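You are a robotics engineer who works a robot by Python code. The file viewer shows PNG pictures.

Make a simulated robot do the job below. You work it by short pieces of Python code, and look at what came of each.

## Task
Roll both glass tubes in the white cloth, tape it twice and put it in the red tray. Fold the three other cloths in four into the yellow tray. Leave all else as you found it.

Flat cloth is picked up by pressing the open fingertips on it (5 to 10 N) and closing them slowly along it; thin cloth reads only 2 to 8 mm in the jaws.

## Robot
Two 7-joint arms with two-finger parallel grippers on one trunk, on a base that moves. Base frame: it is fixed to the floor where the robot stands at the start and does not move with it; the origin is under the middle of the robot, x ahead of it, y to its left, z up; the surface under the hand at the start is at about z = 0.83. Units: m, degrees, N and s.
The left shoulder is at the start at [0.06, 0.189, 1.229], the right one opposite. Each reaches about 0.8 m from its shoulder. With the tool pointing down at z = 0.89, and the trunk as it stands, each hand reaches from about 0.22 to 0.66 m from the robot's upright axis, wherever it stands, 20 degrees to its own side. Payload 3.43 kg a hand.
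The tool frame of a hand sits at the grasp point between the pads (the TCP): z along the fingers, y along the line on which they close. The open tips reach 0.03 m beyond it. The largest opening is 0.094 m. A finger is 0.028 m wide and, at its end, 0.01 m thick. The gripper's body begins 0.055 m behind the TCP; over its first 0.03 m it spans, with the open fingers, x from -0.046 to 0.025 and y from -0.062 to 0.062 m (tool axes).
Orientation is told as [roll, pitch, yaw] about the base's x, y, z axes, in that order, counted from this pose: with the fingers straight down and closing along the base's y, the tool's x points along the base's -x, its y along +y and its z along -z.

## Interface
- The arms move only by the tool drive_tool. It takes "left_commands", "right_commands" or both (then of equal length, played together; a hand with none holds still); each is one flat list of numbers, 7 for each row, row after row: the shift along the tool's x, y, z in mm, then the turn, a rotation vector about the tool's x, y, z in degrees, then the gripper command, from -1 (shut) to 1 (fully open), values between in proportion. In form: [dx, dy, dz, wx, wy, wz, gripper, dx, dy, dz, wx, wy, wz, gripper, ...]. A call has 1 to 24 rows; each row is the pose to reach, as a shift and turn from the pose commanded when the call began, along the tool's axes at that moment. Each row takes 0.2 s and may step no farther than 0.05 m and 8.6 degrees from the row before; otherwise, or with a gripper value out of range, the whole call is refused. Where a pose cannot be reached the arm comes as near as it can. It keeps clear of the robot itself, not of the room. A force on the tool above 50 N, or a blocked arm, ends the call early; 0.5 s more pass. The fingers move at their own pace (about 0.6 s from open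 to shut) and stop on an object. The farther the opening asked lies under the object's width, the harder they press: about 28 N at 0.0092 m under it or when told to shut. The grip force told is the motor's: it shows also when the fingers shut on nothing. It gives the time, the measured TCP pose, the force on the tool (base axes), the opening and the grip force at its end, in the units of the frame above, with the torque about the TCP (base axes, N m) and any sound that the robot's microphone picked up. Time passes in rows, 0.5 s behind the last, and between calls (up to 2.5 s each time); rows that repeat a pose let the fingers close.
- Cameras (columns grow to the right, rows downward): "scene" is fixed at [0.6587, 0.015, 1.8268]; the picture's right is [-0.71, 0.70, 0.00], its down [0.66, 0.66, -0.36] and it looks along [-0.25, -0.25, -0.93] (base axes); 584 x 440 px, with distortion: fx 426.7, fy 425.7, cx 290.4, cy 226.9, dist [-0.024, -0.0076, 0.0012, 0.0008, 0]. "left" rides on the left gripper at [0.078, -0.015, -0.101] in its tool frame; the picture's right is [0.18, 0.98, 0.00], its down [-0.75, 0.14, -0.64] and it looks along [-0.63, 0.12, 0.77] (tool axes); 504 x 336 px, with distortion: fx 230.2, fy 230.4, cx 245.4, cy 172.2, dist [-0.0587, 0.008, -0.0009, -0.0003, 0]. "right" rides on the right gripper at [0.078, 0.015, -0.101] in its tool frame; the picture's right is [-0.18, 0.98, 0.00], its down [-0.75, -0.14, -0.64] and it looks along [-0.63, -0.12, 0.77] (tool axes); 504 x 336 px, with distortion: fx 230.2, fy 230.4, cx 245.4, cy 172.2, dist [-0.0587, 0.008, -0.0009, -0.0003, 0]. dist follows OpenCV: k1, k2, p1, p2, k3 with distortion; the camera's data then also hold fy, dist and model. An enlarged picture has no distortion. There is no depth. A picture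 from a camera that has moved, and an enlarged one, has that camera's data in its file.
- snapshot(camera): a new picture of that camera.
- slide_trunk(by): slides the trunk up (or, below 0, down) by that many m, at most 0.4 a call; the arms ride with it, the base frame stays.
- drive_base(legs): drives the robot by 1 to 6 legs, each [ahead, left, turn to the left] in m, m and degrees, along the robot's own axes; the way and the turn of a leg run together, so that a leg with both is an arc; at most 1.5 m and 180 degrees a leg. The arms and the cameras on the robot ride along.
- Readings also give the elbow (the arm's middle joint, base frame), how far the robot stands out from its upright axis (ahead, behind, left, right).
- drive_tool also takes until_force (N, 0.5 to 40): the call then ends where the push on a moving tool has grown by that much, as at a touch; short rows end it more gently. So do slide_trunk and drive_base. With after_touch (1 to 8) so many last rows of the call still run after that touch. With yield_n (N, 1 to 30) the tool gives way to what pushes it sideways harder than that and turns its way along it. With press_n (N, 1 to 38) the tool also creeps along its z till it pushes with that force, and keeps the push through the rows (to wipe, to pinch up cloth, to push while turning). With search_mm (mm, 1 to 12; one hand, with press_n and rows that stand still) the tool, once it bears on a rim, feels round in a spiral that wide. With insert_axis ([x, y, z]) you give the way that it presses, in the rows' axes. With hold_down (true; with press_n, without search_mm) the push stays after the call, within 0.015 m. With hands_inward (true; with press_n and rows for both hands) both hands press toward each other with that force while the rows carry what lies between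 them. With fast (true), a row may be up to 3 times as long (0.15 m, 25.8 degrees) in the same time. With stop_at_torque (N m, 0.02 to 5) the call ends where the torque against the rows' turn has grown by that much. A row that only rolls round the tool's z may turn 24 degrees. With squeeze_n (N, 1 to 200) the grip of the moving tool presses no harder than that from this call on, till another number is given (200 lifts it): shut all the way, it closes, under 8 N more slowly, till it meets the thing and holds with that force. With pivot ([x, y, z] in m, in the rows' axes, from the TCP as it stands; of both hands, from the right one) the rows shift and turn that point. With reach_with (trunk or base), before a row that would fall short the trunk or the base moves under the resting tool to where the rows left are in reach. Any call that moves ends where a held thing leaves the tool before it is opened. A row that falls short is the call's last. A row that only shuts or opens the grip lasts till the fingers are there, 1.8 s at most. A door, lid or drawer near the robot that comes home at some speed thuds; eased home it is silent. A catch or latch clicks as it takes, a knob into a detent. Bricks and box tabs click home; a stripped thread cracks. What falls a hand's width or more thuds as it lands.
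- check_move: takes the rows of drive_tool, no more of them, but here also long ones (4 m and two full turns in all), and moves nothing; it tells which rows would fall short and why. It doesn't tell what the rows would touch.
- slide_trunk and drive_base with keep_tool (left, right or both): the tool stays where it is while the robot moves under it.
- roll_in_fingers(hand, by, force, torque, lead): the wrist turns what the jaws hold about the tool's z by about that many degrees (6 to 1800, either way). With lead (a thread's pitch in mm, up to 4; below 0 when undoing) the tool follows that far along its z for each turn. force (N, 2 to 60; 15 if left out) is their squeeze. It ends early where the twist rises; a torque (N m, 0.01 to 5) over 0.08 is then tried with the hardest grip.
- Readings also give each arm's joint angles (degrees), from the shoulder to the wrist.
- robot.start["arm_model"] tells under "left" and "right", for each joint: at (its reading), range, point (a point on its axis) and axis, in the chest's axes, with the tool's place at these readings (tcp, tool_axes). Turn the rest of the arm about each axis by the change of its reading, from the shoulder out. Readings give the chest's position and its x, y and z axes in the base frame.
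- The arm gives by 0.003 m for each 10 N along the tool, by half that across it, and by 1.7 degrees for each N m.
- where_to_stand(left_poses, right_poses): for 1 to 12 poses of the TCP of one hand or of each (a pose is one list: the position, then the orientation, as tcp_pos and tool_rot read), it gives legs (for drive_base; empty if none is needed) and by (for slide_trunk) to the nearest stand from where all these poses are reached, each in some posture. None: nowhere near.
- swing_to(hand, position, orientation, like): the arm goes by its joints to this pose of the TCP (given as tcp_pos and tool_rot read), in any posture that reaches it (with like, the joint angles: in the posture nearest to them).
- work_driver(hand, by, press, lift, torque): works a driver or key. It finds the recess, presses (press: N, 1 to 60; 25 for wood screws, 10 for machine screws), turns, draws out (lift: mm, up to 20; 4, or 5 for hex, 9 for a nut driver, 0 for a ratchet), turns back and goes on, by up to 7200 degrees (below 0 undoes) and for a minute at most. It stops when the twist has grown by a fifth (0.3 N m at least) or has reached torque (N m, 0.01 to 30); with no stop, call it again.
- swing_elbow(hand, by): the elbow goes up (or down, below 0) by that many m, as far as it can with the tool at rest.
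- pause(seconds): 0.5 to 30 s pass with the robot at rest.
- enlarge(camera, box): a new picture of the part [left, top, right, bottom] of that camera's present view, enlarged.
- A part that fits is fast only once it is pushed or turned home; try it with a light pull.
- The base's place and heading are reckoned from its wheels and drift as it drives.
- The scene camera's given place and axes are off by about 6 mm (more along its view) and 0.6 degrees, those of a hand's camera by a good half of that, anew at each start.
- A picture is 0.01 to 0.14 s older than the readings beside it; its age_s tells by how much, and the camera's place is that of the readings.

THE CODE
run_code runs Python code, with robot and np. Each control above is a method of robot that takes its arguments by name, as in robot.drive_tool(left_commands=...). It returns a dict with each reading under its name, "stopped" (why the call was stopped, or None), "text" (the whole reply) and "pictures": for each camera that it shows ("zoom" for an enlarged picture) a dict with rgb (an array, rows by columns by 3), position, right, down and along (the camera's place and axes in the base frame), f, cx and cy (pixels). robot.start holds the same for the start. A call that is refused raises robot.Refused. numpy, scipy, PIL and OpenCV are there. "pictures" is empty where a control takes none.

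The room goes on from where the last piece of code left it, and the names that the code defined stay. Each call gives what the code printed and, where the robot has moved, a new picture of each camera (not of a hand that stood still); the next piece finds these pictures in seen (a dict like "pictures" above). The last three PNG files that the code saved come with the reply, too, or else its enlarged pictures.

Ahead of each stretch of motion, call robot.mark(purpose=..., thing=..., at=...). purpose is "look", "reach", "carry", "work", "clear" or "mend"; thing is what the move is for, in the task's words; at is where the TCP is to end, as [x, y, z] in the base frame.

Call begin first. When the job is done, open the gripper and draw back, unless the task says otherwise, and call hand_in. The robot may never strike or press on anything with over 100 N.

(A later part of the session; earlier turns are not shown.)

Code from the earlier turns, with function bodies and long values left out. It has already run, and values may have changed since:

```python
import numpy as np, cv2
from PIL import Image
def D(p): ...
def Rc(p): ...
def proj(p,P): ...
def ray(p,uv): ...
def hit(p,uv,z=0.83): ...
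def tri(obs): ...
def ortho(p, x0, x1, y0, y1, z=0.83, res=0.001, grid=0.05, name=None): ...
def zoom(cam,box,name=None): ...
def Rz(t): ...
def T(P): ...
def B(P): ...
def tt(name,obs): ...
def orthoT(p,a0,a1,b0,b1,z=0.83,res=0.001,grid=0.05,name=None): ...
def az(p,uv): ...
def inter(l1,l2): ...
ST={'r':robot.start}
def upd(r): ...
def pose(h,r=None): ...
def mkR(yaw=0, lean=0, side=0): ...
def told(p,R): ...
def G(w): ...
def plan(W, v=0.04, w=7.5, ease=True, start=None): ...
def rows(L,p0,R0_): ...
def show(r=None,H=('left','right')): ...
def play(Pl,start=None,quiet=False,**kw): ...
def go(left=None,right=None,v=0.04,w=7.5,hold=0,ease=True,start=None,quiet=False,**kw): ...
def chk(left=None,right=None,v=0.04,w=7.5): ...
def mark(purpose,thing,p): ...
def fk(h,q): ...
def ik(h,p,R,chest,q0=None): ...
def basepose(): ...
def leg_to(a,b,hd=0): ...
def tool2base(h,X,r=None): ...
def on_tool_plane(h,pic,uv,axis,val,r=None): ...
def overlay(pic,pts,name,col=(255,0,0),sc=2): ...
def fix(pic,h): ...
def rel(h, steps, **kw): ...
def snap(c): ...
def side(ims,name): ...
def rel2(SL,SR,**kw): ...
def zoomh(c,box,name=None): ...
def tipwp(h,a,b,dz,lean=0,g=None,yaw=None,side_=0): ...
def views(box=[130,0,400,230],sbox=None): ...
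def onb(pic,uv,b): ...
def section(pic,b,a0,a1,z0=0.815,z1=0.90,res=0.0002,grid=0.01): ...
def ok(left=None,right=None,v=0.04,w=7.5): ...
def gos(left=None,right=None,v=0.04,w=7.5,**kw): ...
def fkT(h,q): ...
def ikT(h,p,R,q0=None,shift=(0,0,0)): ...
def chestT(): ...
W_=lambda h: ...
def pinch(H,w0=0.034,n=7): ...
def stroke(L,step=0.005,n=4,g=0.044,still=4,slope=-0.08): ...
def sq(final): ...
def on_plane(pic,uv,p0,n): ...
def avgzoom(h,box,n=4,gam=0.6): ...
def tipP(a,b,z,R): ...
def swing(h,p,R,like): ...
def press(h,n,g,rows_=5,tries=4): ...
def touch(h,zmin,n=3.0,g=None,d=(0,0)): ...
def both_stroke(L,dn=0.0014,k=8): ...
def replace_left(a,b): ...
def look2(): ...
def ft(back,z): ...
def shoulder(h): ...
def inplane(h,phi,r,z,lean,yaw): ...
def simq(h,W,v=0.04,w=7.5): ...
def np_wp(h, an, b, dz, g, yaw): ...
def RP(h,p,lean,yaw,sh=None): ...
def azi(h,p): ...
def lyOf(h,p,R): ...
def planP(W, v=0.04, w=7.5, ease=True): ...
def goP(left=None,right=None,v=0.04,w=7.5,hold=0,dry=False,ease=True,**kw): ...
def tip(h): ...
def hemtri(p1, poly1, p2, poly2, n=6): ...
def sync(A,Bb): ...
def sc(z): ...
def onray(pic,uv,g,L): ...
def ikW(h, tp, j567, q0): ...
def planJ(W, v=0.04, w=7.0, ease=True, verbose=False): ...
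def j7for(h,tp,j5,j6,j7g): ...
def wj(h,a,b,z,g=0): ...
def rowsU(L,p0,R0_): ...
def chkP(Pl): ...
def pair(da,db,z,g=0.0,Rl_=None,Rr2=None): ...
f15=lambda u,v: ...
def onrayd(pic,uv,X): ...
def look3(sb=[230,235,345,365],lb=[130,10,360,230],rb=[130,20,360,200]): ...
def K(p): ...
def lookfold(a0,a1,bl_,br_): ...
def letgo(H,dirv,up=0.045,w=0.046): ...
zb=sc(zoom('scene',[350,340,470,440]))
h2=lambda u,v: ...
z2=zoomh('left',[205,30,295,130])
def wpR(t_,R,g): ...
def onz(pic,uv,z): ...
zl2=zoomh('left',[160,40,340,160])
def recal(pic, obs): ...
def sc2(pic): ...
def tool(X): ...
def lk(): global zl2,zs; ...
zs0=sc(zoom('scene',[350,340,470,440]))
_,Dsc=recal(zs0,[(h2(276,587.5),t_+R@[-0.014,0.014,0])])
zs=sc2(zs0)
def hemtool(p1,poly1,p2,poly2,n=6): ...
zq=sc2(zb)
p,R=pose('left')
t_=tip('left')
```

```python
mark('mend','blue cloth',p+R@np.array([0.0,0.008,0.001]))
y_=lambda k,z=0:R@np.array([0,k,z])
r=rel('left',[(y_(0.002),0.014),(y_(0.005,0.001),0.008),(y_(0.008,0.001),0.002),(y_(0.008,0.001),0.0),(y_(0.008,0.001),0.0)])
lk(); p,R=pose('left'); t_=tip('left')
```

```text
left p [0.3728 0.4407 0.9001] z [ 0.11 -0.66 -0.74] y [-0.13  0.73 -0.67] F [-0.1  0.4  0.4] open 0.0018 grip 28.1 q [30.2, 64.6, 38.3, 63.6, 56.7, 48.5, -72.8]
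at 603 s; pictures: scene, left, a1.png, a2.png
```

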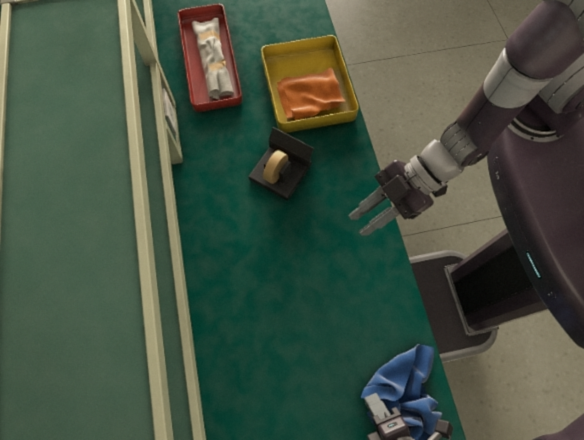

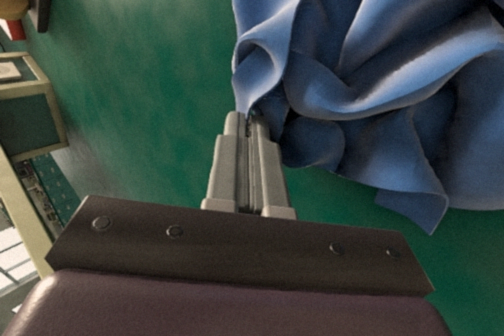

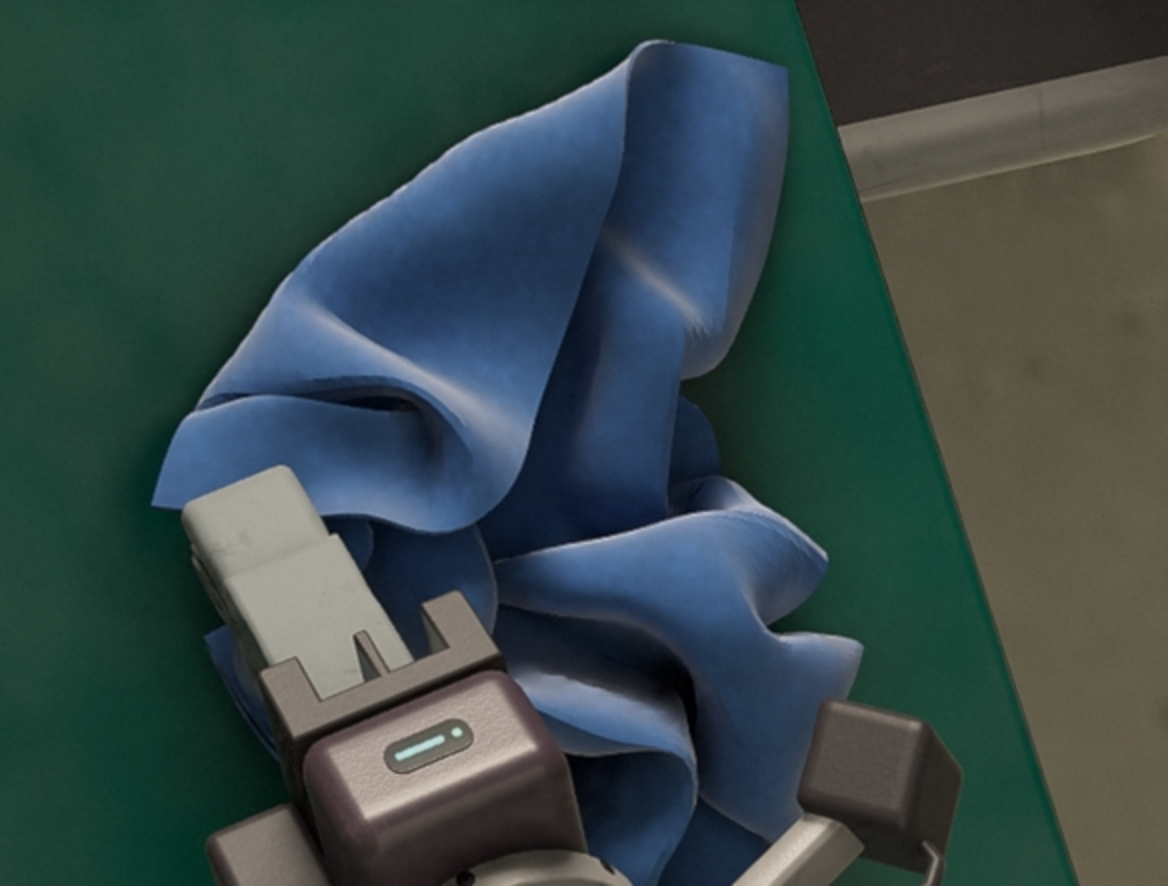

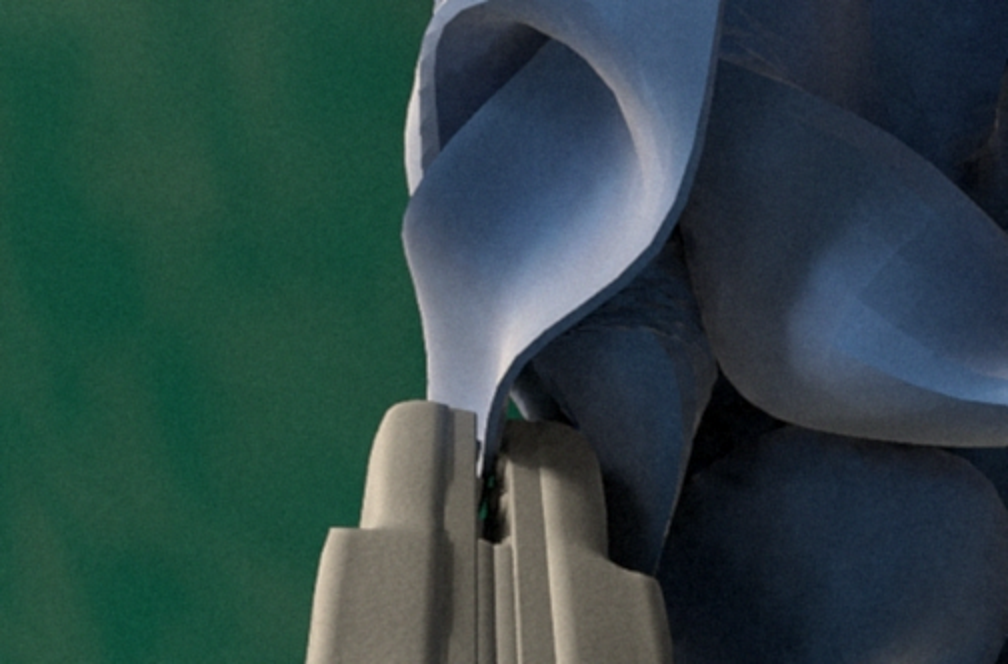

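```python
W=[(np.array([0.395,0.41,1.0]),8,12,0.0),(np.array([0.47,0.30,1.19]),18,18,0.0),(np.array([0.52,0.185,1.265]),22,20,0.0)]
mark('carry','blue cloth',W[-1][0])
r=goP(left=W,v=0.028)
def lookH(sb=[150,150,420,400],hand='right',hb=[110,0,400,200]):
    global zs,zh,Sx,Hx
    zs=sc2(sc(zoom('scene',sb))); zh=zoomh(hand,hb); Hx=snap(hand)
    Image.fromarray(zs['rgb']).resize((1168,886)).save('a1.png'); Image.fromarray(zh['rgb']).resize((1008,664)).save('a2.png')
lookH()
```

```text
21 rows: every row is in reach
left p [0.5081 0.1876 1.2927] z [ 0.35 -0.13 -0.93] y [-0.3   0.92 -0.24] F [-0.2  0.2  0.3] open 0.0018 grip 28.1 q [-21.9, 41.1, -22.0, 96.1, -0.5, 42.8, 41.5]
at 609 s; pictures: scene, left, a1.png, a2.png
```

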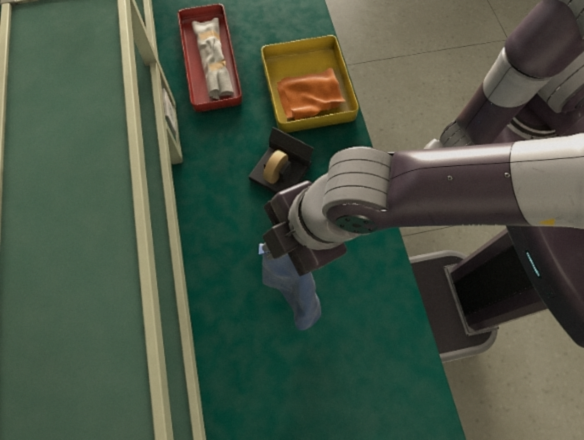

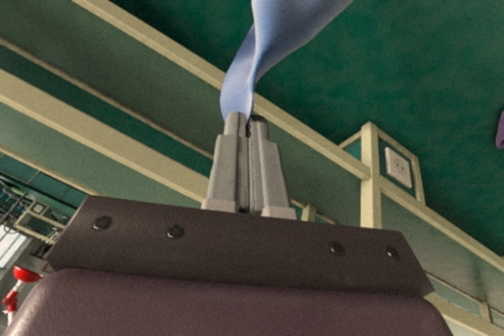

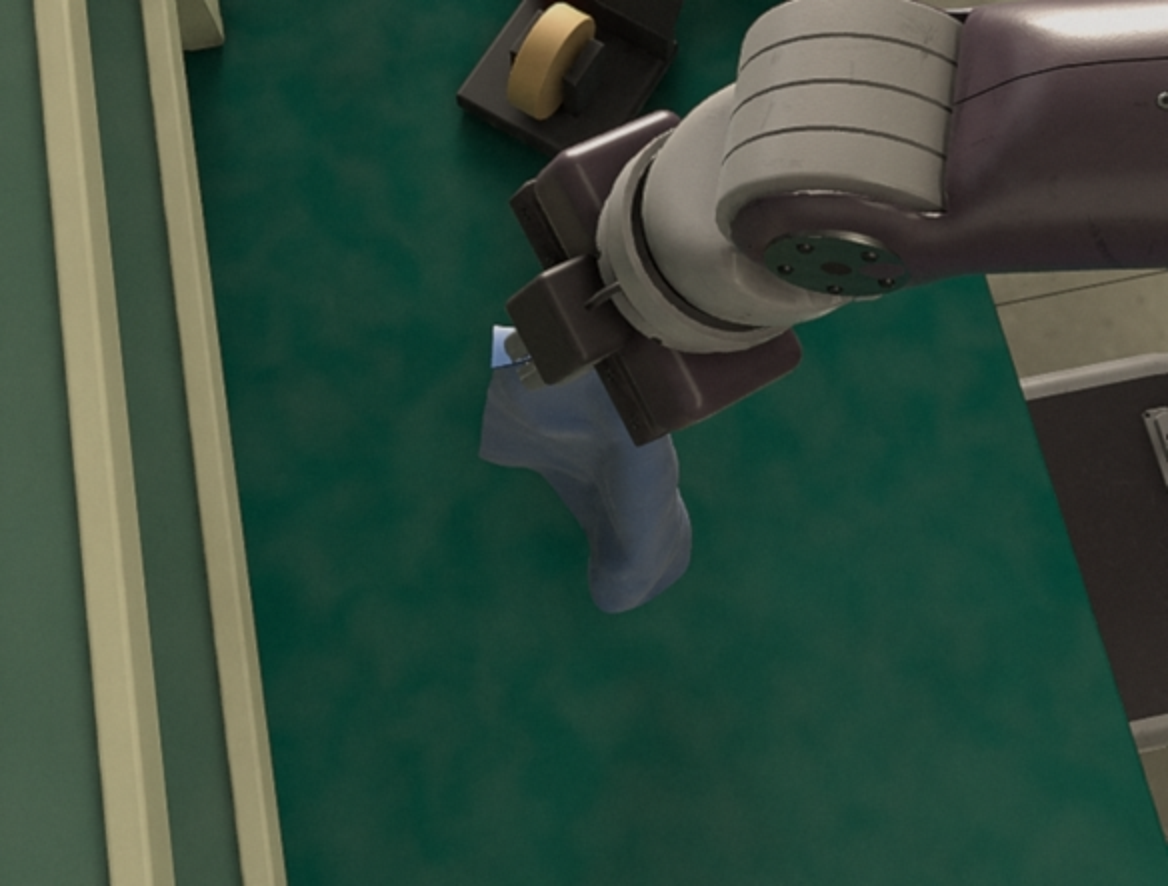

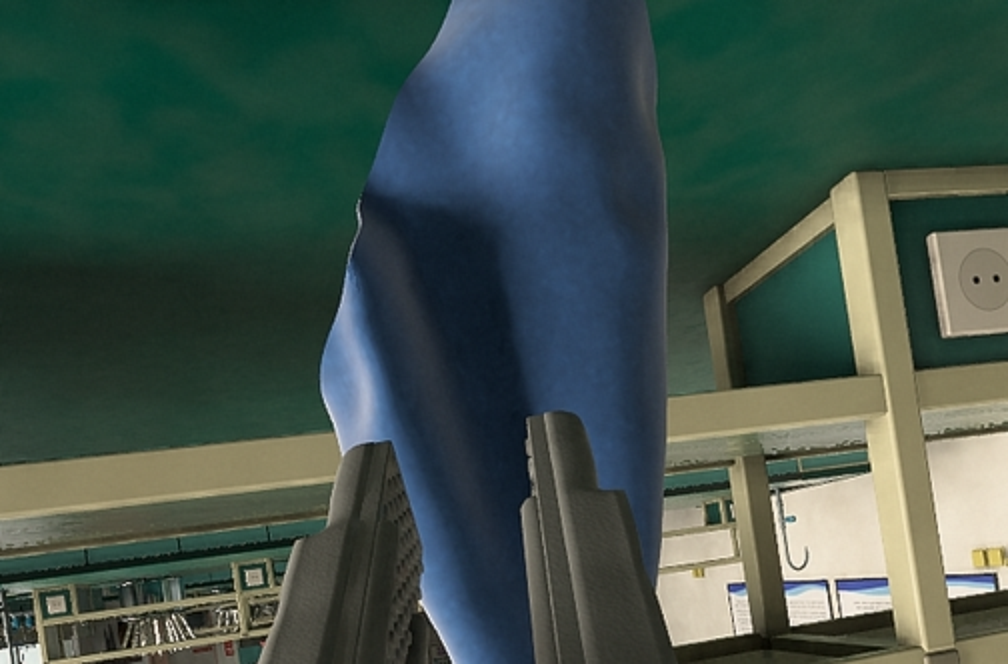

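```python
Rp_=snap('right'); Lp=snap('left')
zl=zoomh('left',[150,0,400,160])
side([Image.fromarray(Rp_['rgb']).rotate(180).resize((756,504)),Image.fromarray(zl['rgb']).resize((756,498))],'a2.png')
z_=sc2(sc(zoom('scene',[235,230,355,340]))); Image.fromarray(z_['rgb']).resize((1168,886)).save('a1.png')
zr=zoomh('right',[150,0,330,120]); Image.fromarray(zr['rgb']).resize((1008,664)).save('a3.png')
```

```text
at 613 s; pictures: a2.png, a1.png, a3.png
```

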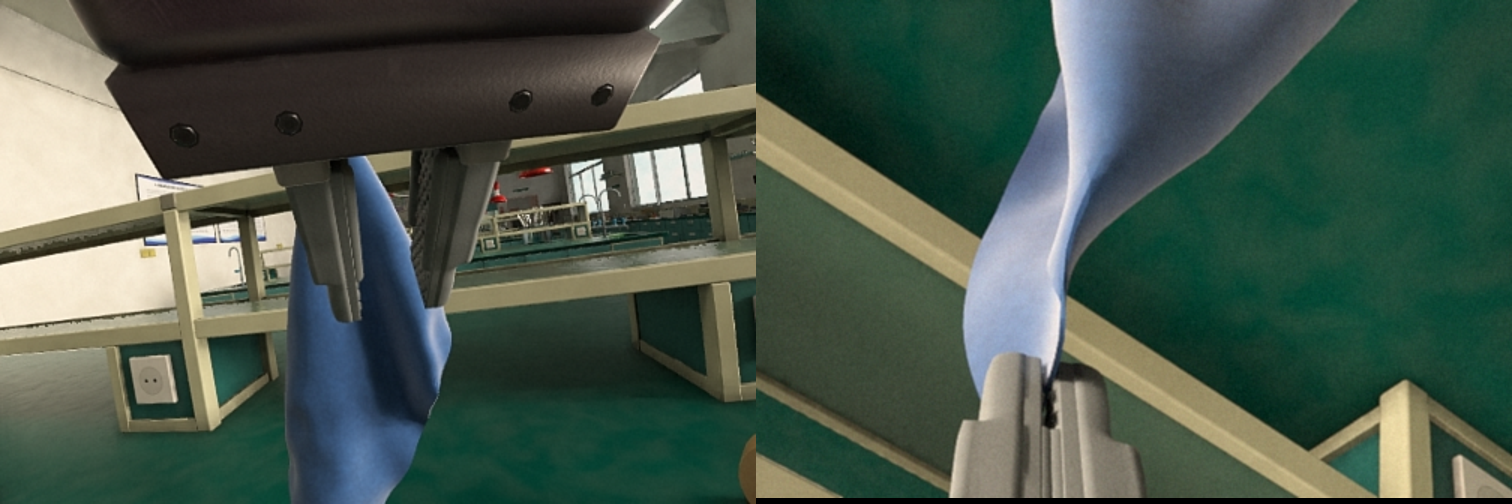

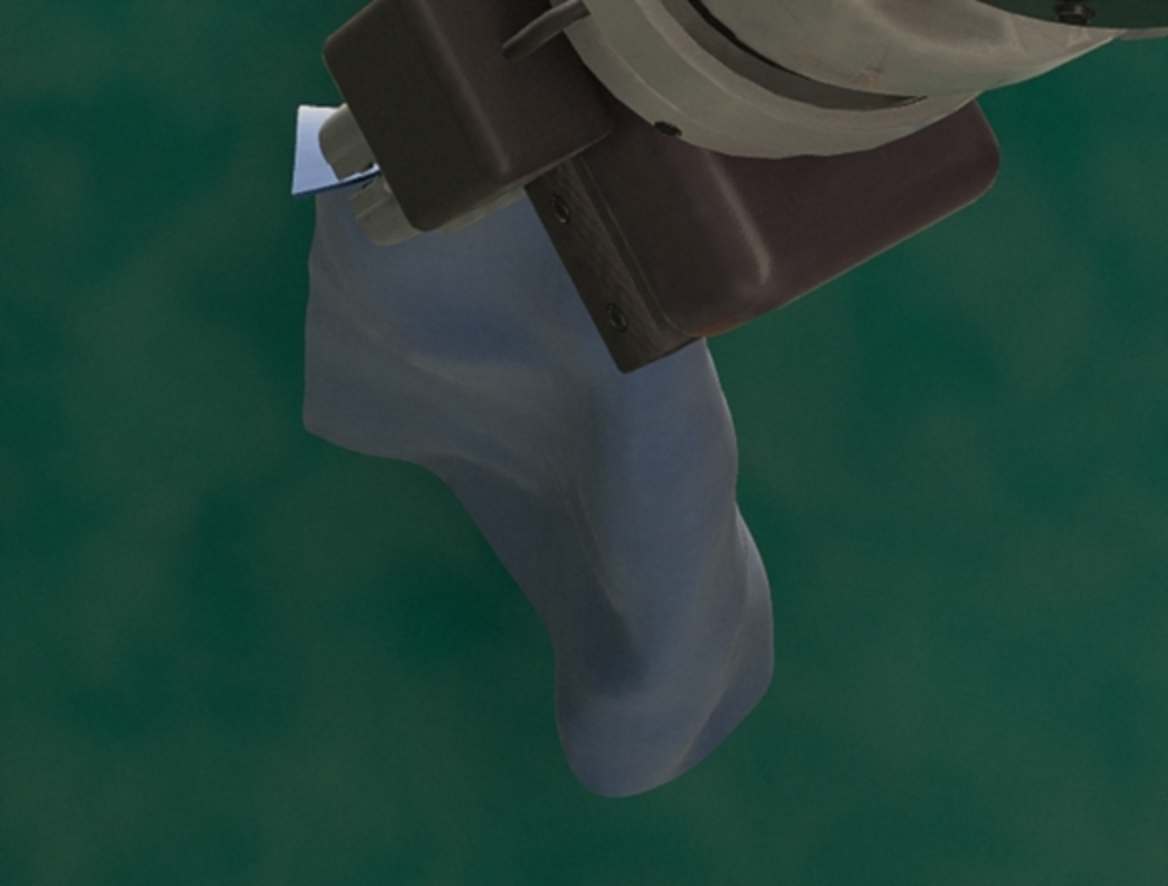

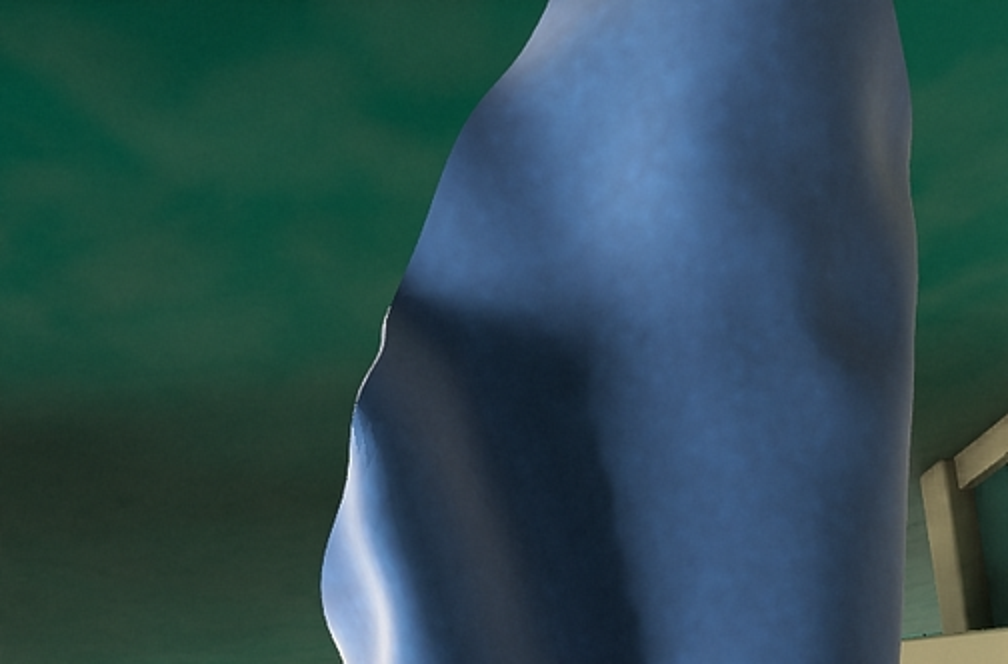

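```python
W=[(np.array([0.52,0.185,1.275]),18,-85,0.0)]
mark('work','blue cloth',W[-1][0])
r=goP(left=W,v=0.03,w=7)
robot.pause(seconds=1.0)
def lookH(sb=[225,220,365,350],hb=[130,0,370,160],hand='right'):
    global zs,zh,Hx,Ox
    zs=sc2(sc(zoom('scene',sb))); zh=zoomh(hand,hb); Hx=snap(hand); Ox=snap('left' if hand=='right' else 'right')
    Image.fromarray(zs['rgb']).resize((1168,886)).save('a1.png'); Image.fromarray(zh['rgb']).resize((1008,664)).save('a2.png')
lookH()
```

```text
16 rows: every row is in reach
left p [0.5106 0.1883 1.3035] z [ 0.3  -0.11 -0.95] y [0.95 0.11 0.28] F [-0.4  0.4  0.7] open 0.0018 grip 27.5 q [-21.7, 41.7, -19.6, 88.4, -0.3, 51.1, -63.6]
at 618 s; pictures: scene, left, a1.png, a2.png
```

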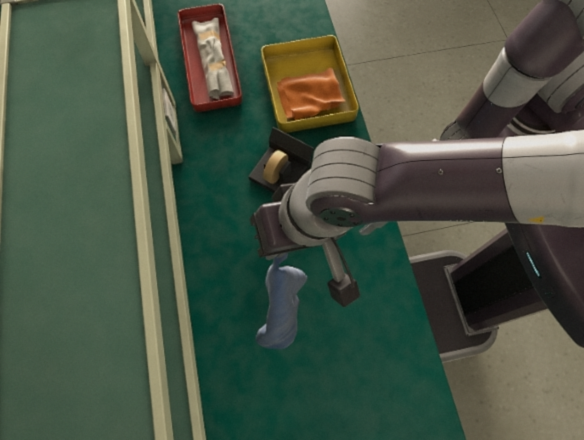

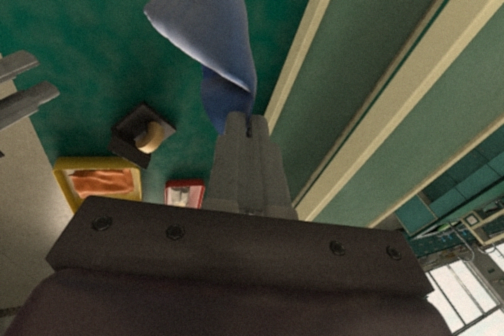

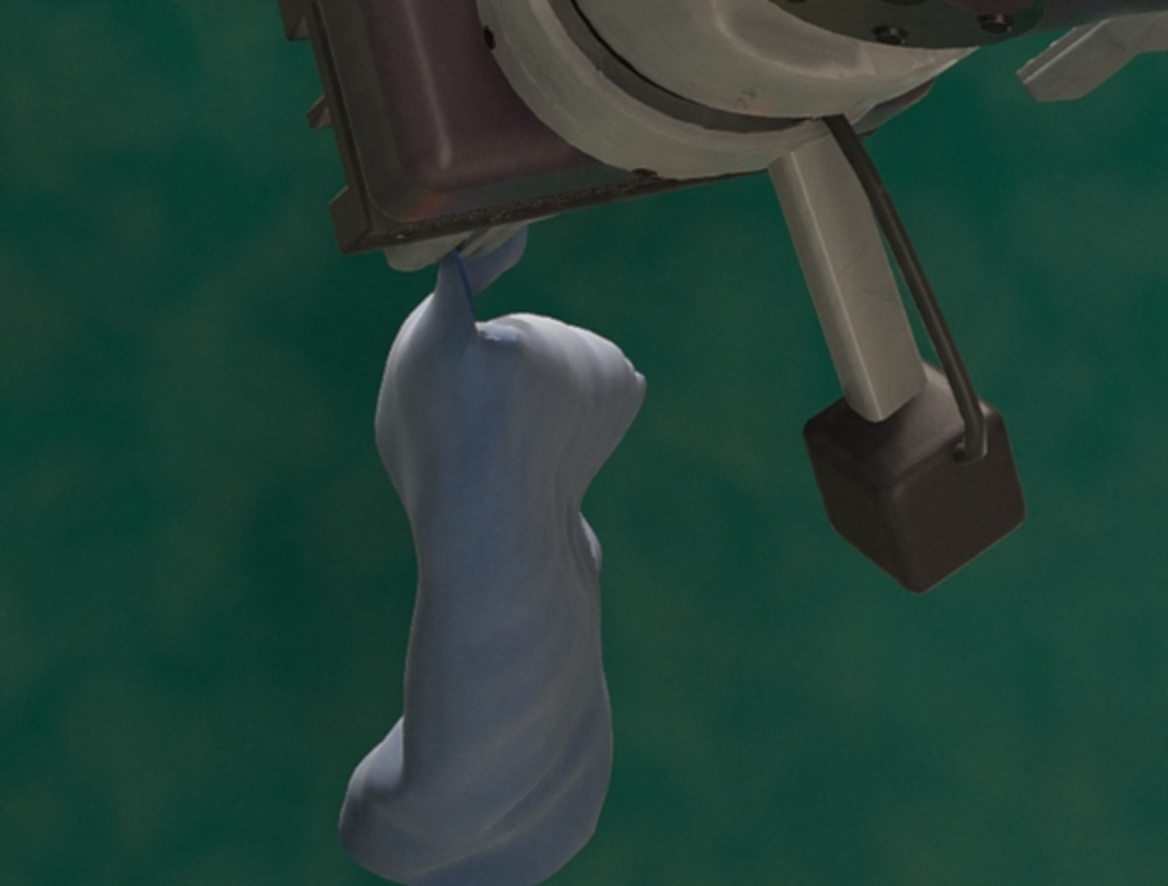

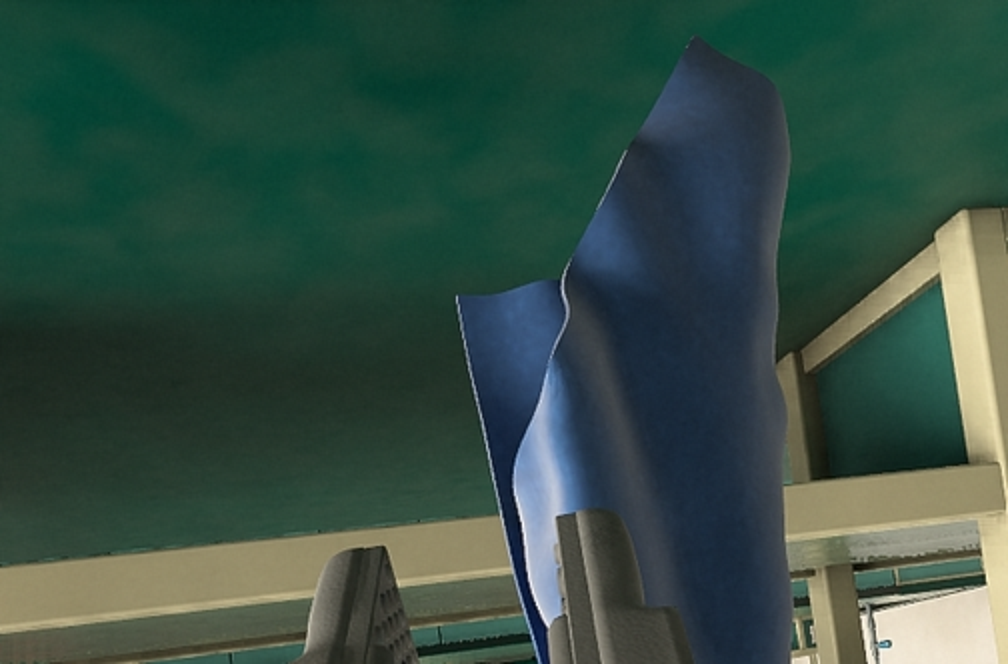

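```python
g=tip('left'); print(g)
def onaxis(pic,uv,g):
    o=T(pic['position']); d=T(ray(pic,uv)[0]); t=((g-o)[:2]@d[:2])/(d[:2]@d[:2]); return o+d*t
for uv in [(457,295),(695,37),(780,85),(627,150),(565,310),(513,480),(545,620)]:
    print(uv,onaxis(zh,h2(*uv),g).round(3))
def epi(src,uv,dst,ts,k=2):
    o=T(src['position']); d=T(ray(src,uv)[0]); return [((o+d*t).round(3).tolist(),(proj(dst,B(o+d*t))*k).round().tolist()) for t in ts]
for uv in [(457,295),(695,37),(565,310),(513,480)]:
    print(uv); 
    for x in epi(zh,h2(*uv),zs,np.arange(0.2,0.38,0.03)): print('   ',x)
zl=zoomh('left',[120,0,320,135]); Image.fromarray(zl['rgb']).resize((1008,664)).save('a1.png')
z_=sc2(sc(zoom('scene',[240,245,330,360]))); Image.fromarray(z_['rgb']).resize((1168,886)).save('a2.png')
```

```text
[0.5195 0.1851 1.275 ]
(457, 295) [0.527 0.153 0.947]
(695, 37) [0.488 0.239 0.881]
(780, 85) [0.471 0.257 0.911]
(627, 150) [0.505 0.217 0.909]
(565, 310) [0.518 0.19  0.959]
(513, 480) [0.525 0.163 1.017]
(545, 620) [0.524 0.168 1.069]
(457, 295)
    ([0.383, 0.119, 1.017], [890.0, 155.0])
    ([0.409, 0.125, 1.005], [805.0, 206.0])
    ([0.436, 0.131, 0.992], [721.0, 255.0])
    ([0.462, 0.138, 0.979], [638.0, 304.0])
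    ([0.488, 0.144, 0.966], [557.0, 351.0])
    ([0.515, 0.15, 0.953], [477.0, 398.0])
(695, 37)
    ([0.35, 0.16, 0.99], [1020.0, 290.0])
    ([0.372, 0.172, 0.973], [954.0, 358.0])
    ([0.393, 0.185, 0.956], [889.0, 424.0])
    ([0.414, 0.197, 0.939], [825.0, 489.0])
    ([0.436, 0.209, 0.923], [763.0, 553.0])
    ([0.457, 0.222, 0.906], [703.0, 615.0])
(565, 310)
    ([0.379, 0.14, 1.023], [921.0, 213.0])
    ([0.405, 0.149, 1.011], [839.0, 272.0])
    ([0.431, 0.158, 0.999], [757.0, 331.0])
    ([0.457, 0.168, 0.987], [677.0, 388.0])
    ([0.483, 0.177, 0.975], [598.0, 445.0])
    ([0.509, 0.187, 0.963], [520.0, 502.0])
(513, 480)
    ([0.394, 0.128, 1.053], [874.0, 152.0])
    ([0.422, 0.135, 1.045], [782.0, 204.0])
    ([0.45, 0.143, 1.037], [690.0, 256.0])
    ([0.478, 0.151, 1.03], [598.0, 308.0])
    ([0.506, 0.158, 1.022], [508.0, 360.0])
    ([0.534, 0.166, 1.015], [417.0, 411.0])
at 619 s; pictures: a1.png, a2.png
```

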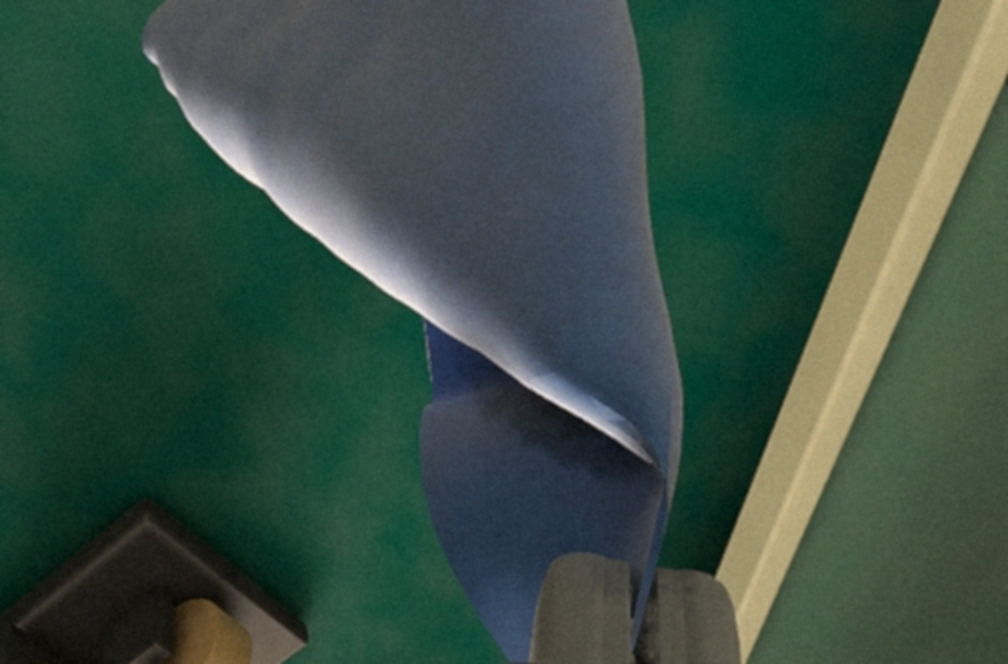

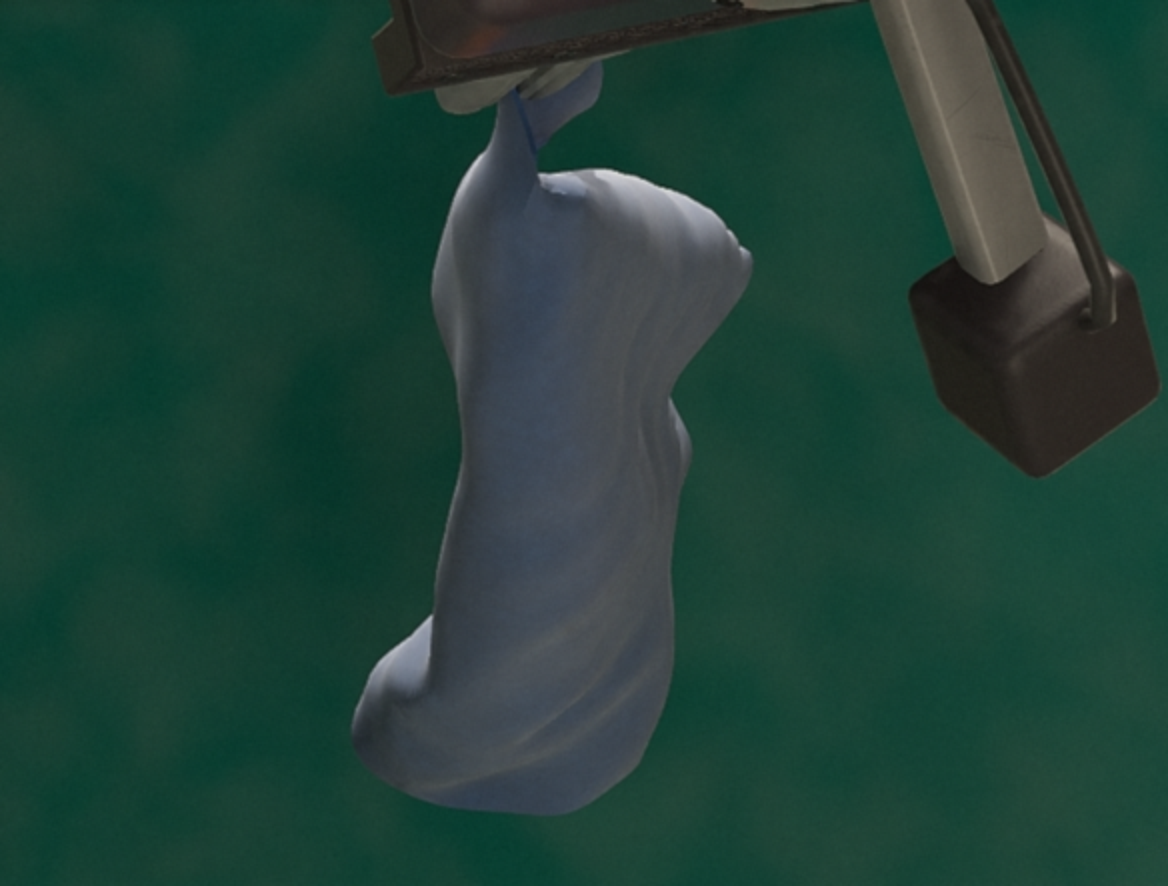

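```python
W=[(np.array([0.525,0.185,1.28]),62,-8,0.0)]
mark('work','blue cloth',W[-1][0])
r=goP(left=W,v=0.03,w=7)
robot.pause(seconds=1.0)
lookH()
```

```text
14 rows: every row is in reach
left p [0.5002 0.1948 1.2938] z [ 0.82 -0.32 -0.47] y [ 0.25  0.95 -0.2 ] F [-0.2  0.2  0.3] open 0.0018 grip 27.4 q [-21.1, 25.3, -7.6, 126.6, -1.3, -26.4, 13.7]
at 624 s; pictures: scene, left, a1.png, a2.png
```

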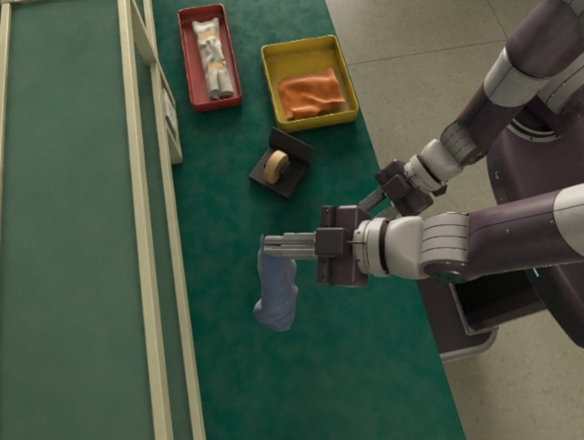

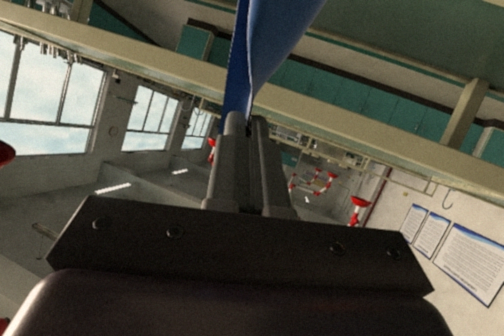

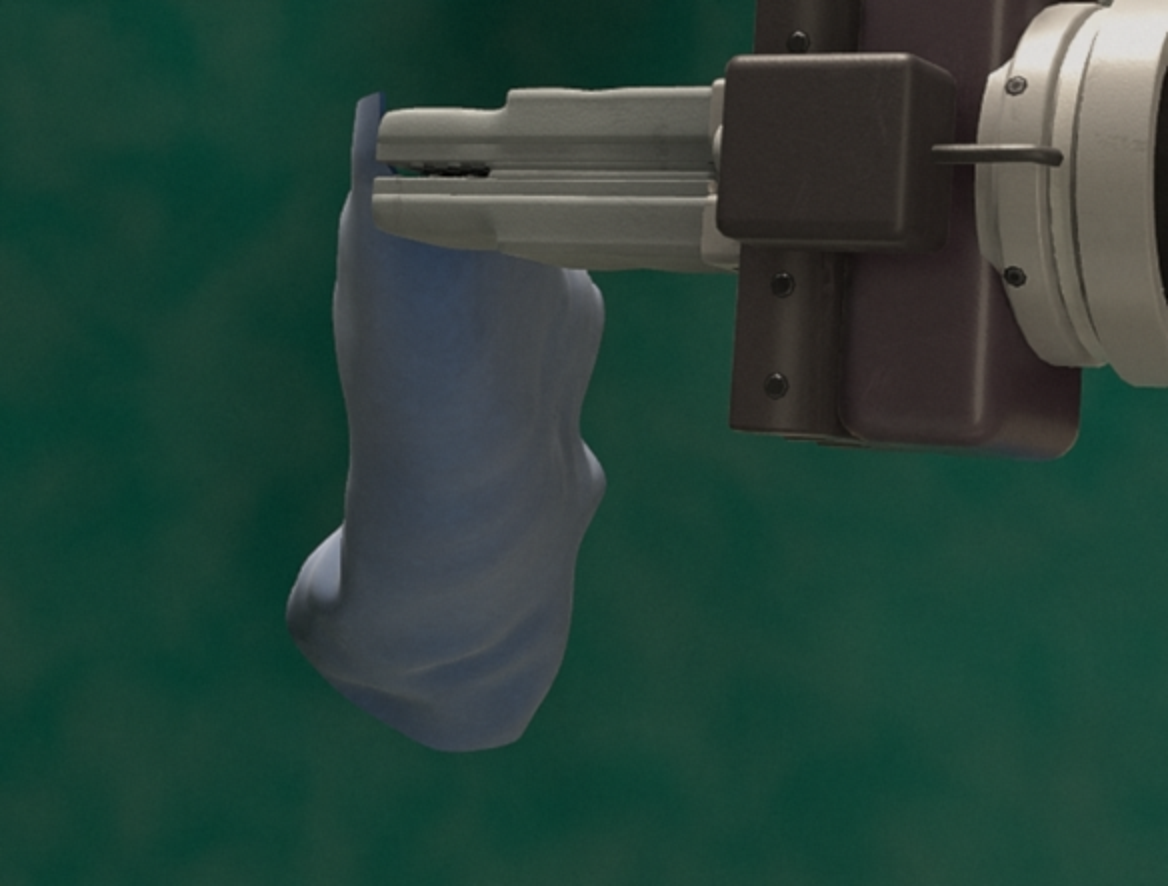

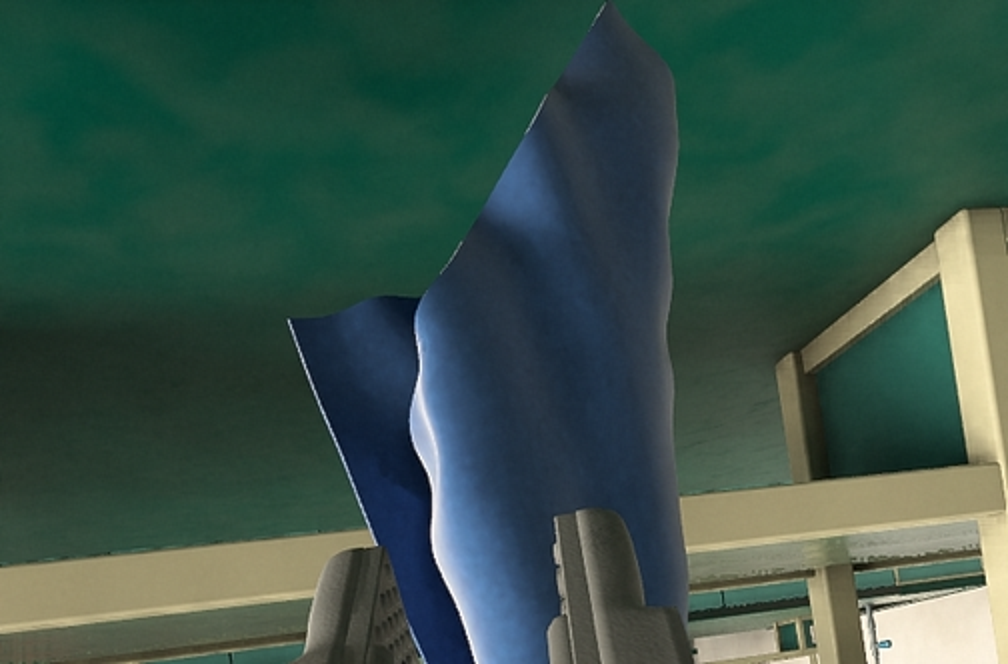

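```python
g=tip('left'); pL,RL=pose('left')
C1=g+RL@np.array([-0.017,0,0.012])
for L in (0.31,0.32,0.33,0.34):
    o=T(zh['position']); d=T(ray(zh,h2(290,318))[0]); b_=d@(o-C1); disc=b_**2-((o-C1)@(o-C1)-L*L); print(L,[(o+d*(-b_+s*np.sqrt(disc))).round(3) for s in (-1,1)] if disc>0 else None)
for x in epi(zh,h2(290,318),zs,np.arange(0.26,0.40,0.02)): print(x)
for z in (0.9,0.93,0.96): print(z,onz(zs,h2(290,610),z).round(3),onz(zs,h2(520,740),z).round(3),onz(zs,h2(604,480),z).round(3))
WL=[wpR([0.51,0.27,1.31],Rz(-30)@RL,0.0)]
RR=Rz(42)@mkR(0,66); WR=[wpR([0.40,0.125,1.05],RR,0.024)]
chk(left=WL,right=WR)
for h,W in (('left',WL),('right',WR)): print(ikT(h,W[0][0],W[0][1],np.array(ST['r'][h+'_joint angles'])))
```

```text
0.31 None
0.32 None
0.33 [array([0.365, 0.085, 1.029]), array([0.464, 0.09 , 0.982])]
0.34 [array([0.326, 0.083, 1.047]), array([0.504, 0.091, 0.963])]
([0.442, 0.088, 0.992], [669.0, 126.0])
([0.46, 0.089, 0.984], [611.0, 149.0])
([0.478, 0.09, 0.975], [554.0, 172.0])
([0.496, 0.091, 0.967], [498.0, 194.0])
([0.514, 0.092, 0.958], [442.0, 216.0])
([0.532, 0.093, 0.95], [388.0, 238.0])
([0.551, 0.094, 0.941], [334.0, 259.0])
([0.569, 0.094, 0.933], [280.0, 281.0])
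0.9 [0.586 0.192 0.9  ] [0.522 0.247 0.9  ] [0.479 0.172 0.9  ]
0.93 [0.584 0.198 0.93 ] [0.522 0.251 0.93 ] [0.481 0.178 0.93 ]
0.96 [0.582 0.204 0.96 ] [0.523 0.255 0.96 ] [0.482 0.184 0.96 ]
6 rows: every row is in reach
(array([  8.,  28., -11., 119., -91., -49.,  66.]), 0.0)
(array([  6.,  12.,  82.,  87., -47., -66.,  -0.]), 0.0)
at 624 s; pictures: scene
```

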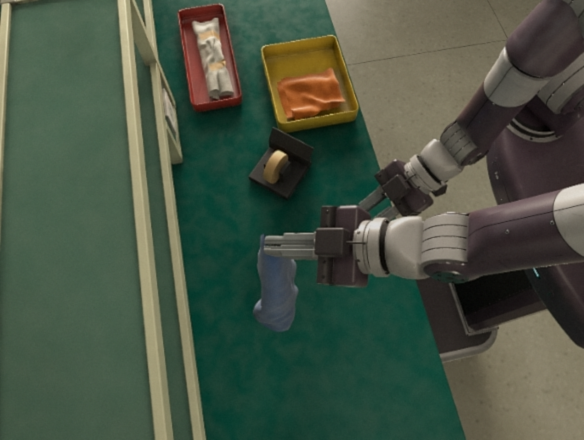

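```python
qR=np.array(ST['r']['right_joint angles']); qL=np.array(ST['r']['left_joint angles'])
for hp in ([0.52,0.26,1.32],[0.57,0.26,1.34],[0.58,0.26,1.38]):
    W=wpR(hp,Rz(-22)@RL,0); print('holder',hp,ikT('left',W[0],W[1],qL))
    C4=np.array(hp)+Rz(-22)@np.array([0.005,-0.092,-0.33])
    for lean in (80,95,110):
        Rq=Rz(33)@mkR(0,lean); o=[]
        for back in (0.06,-0.02):
            o.append(ikT('right',C4-Rq[:,2]*(0.03+back),Rq,qR))
        print('   ',C4.round(3),lean,o)
print(ST['r']['trunk travel left (down, up)'])
```

```text
holder [0.52, 0.26, 1.32] (array([  3.,  25., -11., 121., -82., -41.,  65.]), 0.0)
    [0.49  0.173 0.99 ] 80 [(array([ -3.,  41.,  81.,  64., -29., -85.,  -3.]), 0.0), (array([-10.,  53.,  66.,  58., -22., -77.,   1.]), 0.0)]
    [0.49  0.173 0.99 ] 95 [(array([  -3.,   64.,   72.,   52.,  -30., -102.,   -4.]), 0.0), (array([-10.,  68.,  60.,  49., -22., -93.,   1.]), 0.0)]
    [0.49  0.173 0.99 ] 110 [(array([  -5.,   88.,   57.,   38.,  -28., -113.,   -2.]), 0.0), (array([ -11.,   86.,   49.,   40.,  -21., -105.,    2.]), 0.0)]
holder [0.57, 0.26, 1.34] (array([  3.,  31., -13., 108., -92., -40.,  79.]), 0.0)
    [0.54  0.173 1.01 ] 80 [(array([ -2.,  41.,  74.,  64., -30., -78.,   1.]), 0.0), (array([ -9.,  54.,  59.,  56., -25., -70.,   5.]), 0.0)]
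    [0.54  0.173 1.01 ] 95 [(array([ -2.,  62.,  66.,  53., -30., -96.,  -0.]), 0.0), (array([ -9.,  68.,  54.,  48., -24., -86.,   4.]), 0.0)]
    [0.54  0.173 1.01 ] 110 [(array([  -4.,   86.,   51.,   41.,  -28., -108.,    1.]), 0.0), (array([ -9.,  86.,  42.,  39., -22., -98.,   5.]), 0.0)]
holder [0.58, 0.26, 1.38] (array([   3.,   30.,  -14.,  102., -102.,  -41.,   92.]), 0.0)
    [0.55  0.173 1.05 ] 80 [(array([ -2.,  31.,  75.,  69., -31., -75.,   3.]), 0.0), (array([ -9.,  45.,  60.,  60., -26., -67.,   6.]), 0.0)]
    [0.55  0.173 1.05 ] 95 [(array([ -2.,  51.,  70.,  57., -30., -93.,   1.]), 0.0), (array([ -8.,  59.,  57.,  52., -24., -84.,   5.]), 0.0)]
    [0.55  0.173 1.05 ] 110 [(array([  -3.,   74.,   57.,   45.,  -28., -107.,    2.]), 0.0), (array([ -9.,  75.,  48.,  43., -22., -97.,   6.]), 0.0)]
[-0.881, 0.109]
at 624 s; pictures: none, as the robot has not moved
```

```python
WL=[wpR([0.565,0.375,1.36],Rz(-15)@RL,0.0)]
RR=Rz(42)@mkR(0,98); WR=[wpR([0.455,0.205,1.035],RR,0.024)]
mark('reach','blue cloth',WR[-1][0])
r=gos(left=WL,right=WR,v=0.022,w=6)
robot.pause(seconds=1.0)
lookH(sb=[200,260,360,400],hb=[130,0,370,160])
```

```text
11 rows: every row is in reach
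left p [0.5445 0.3906 1.3735] z [ 0.71 -0.51 -0.48] y [ 0.48  0.85 -0.2 ] F [-0.4  0.1  0.2] open 0.0018 grip 28.1 q [16.6, 28.9, -14.2, 108.0, -99.1, -45.4, 83.6]
right p [0.4335 0.1858 1.0305] z [0.74 0.66 0.14] y [-0.67  0.74 -0.  ] F [-0.9 -0.3  0. ] open 0.0251 grip 0.0 q [-10.0, 52.8, 77.2, 48.9, -31.3, -97.0, 0.5]
at 629 s; pictures: scene, right, left, a1.png, a2.png
```

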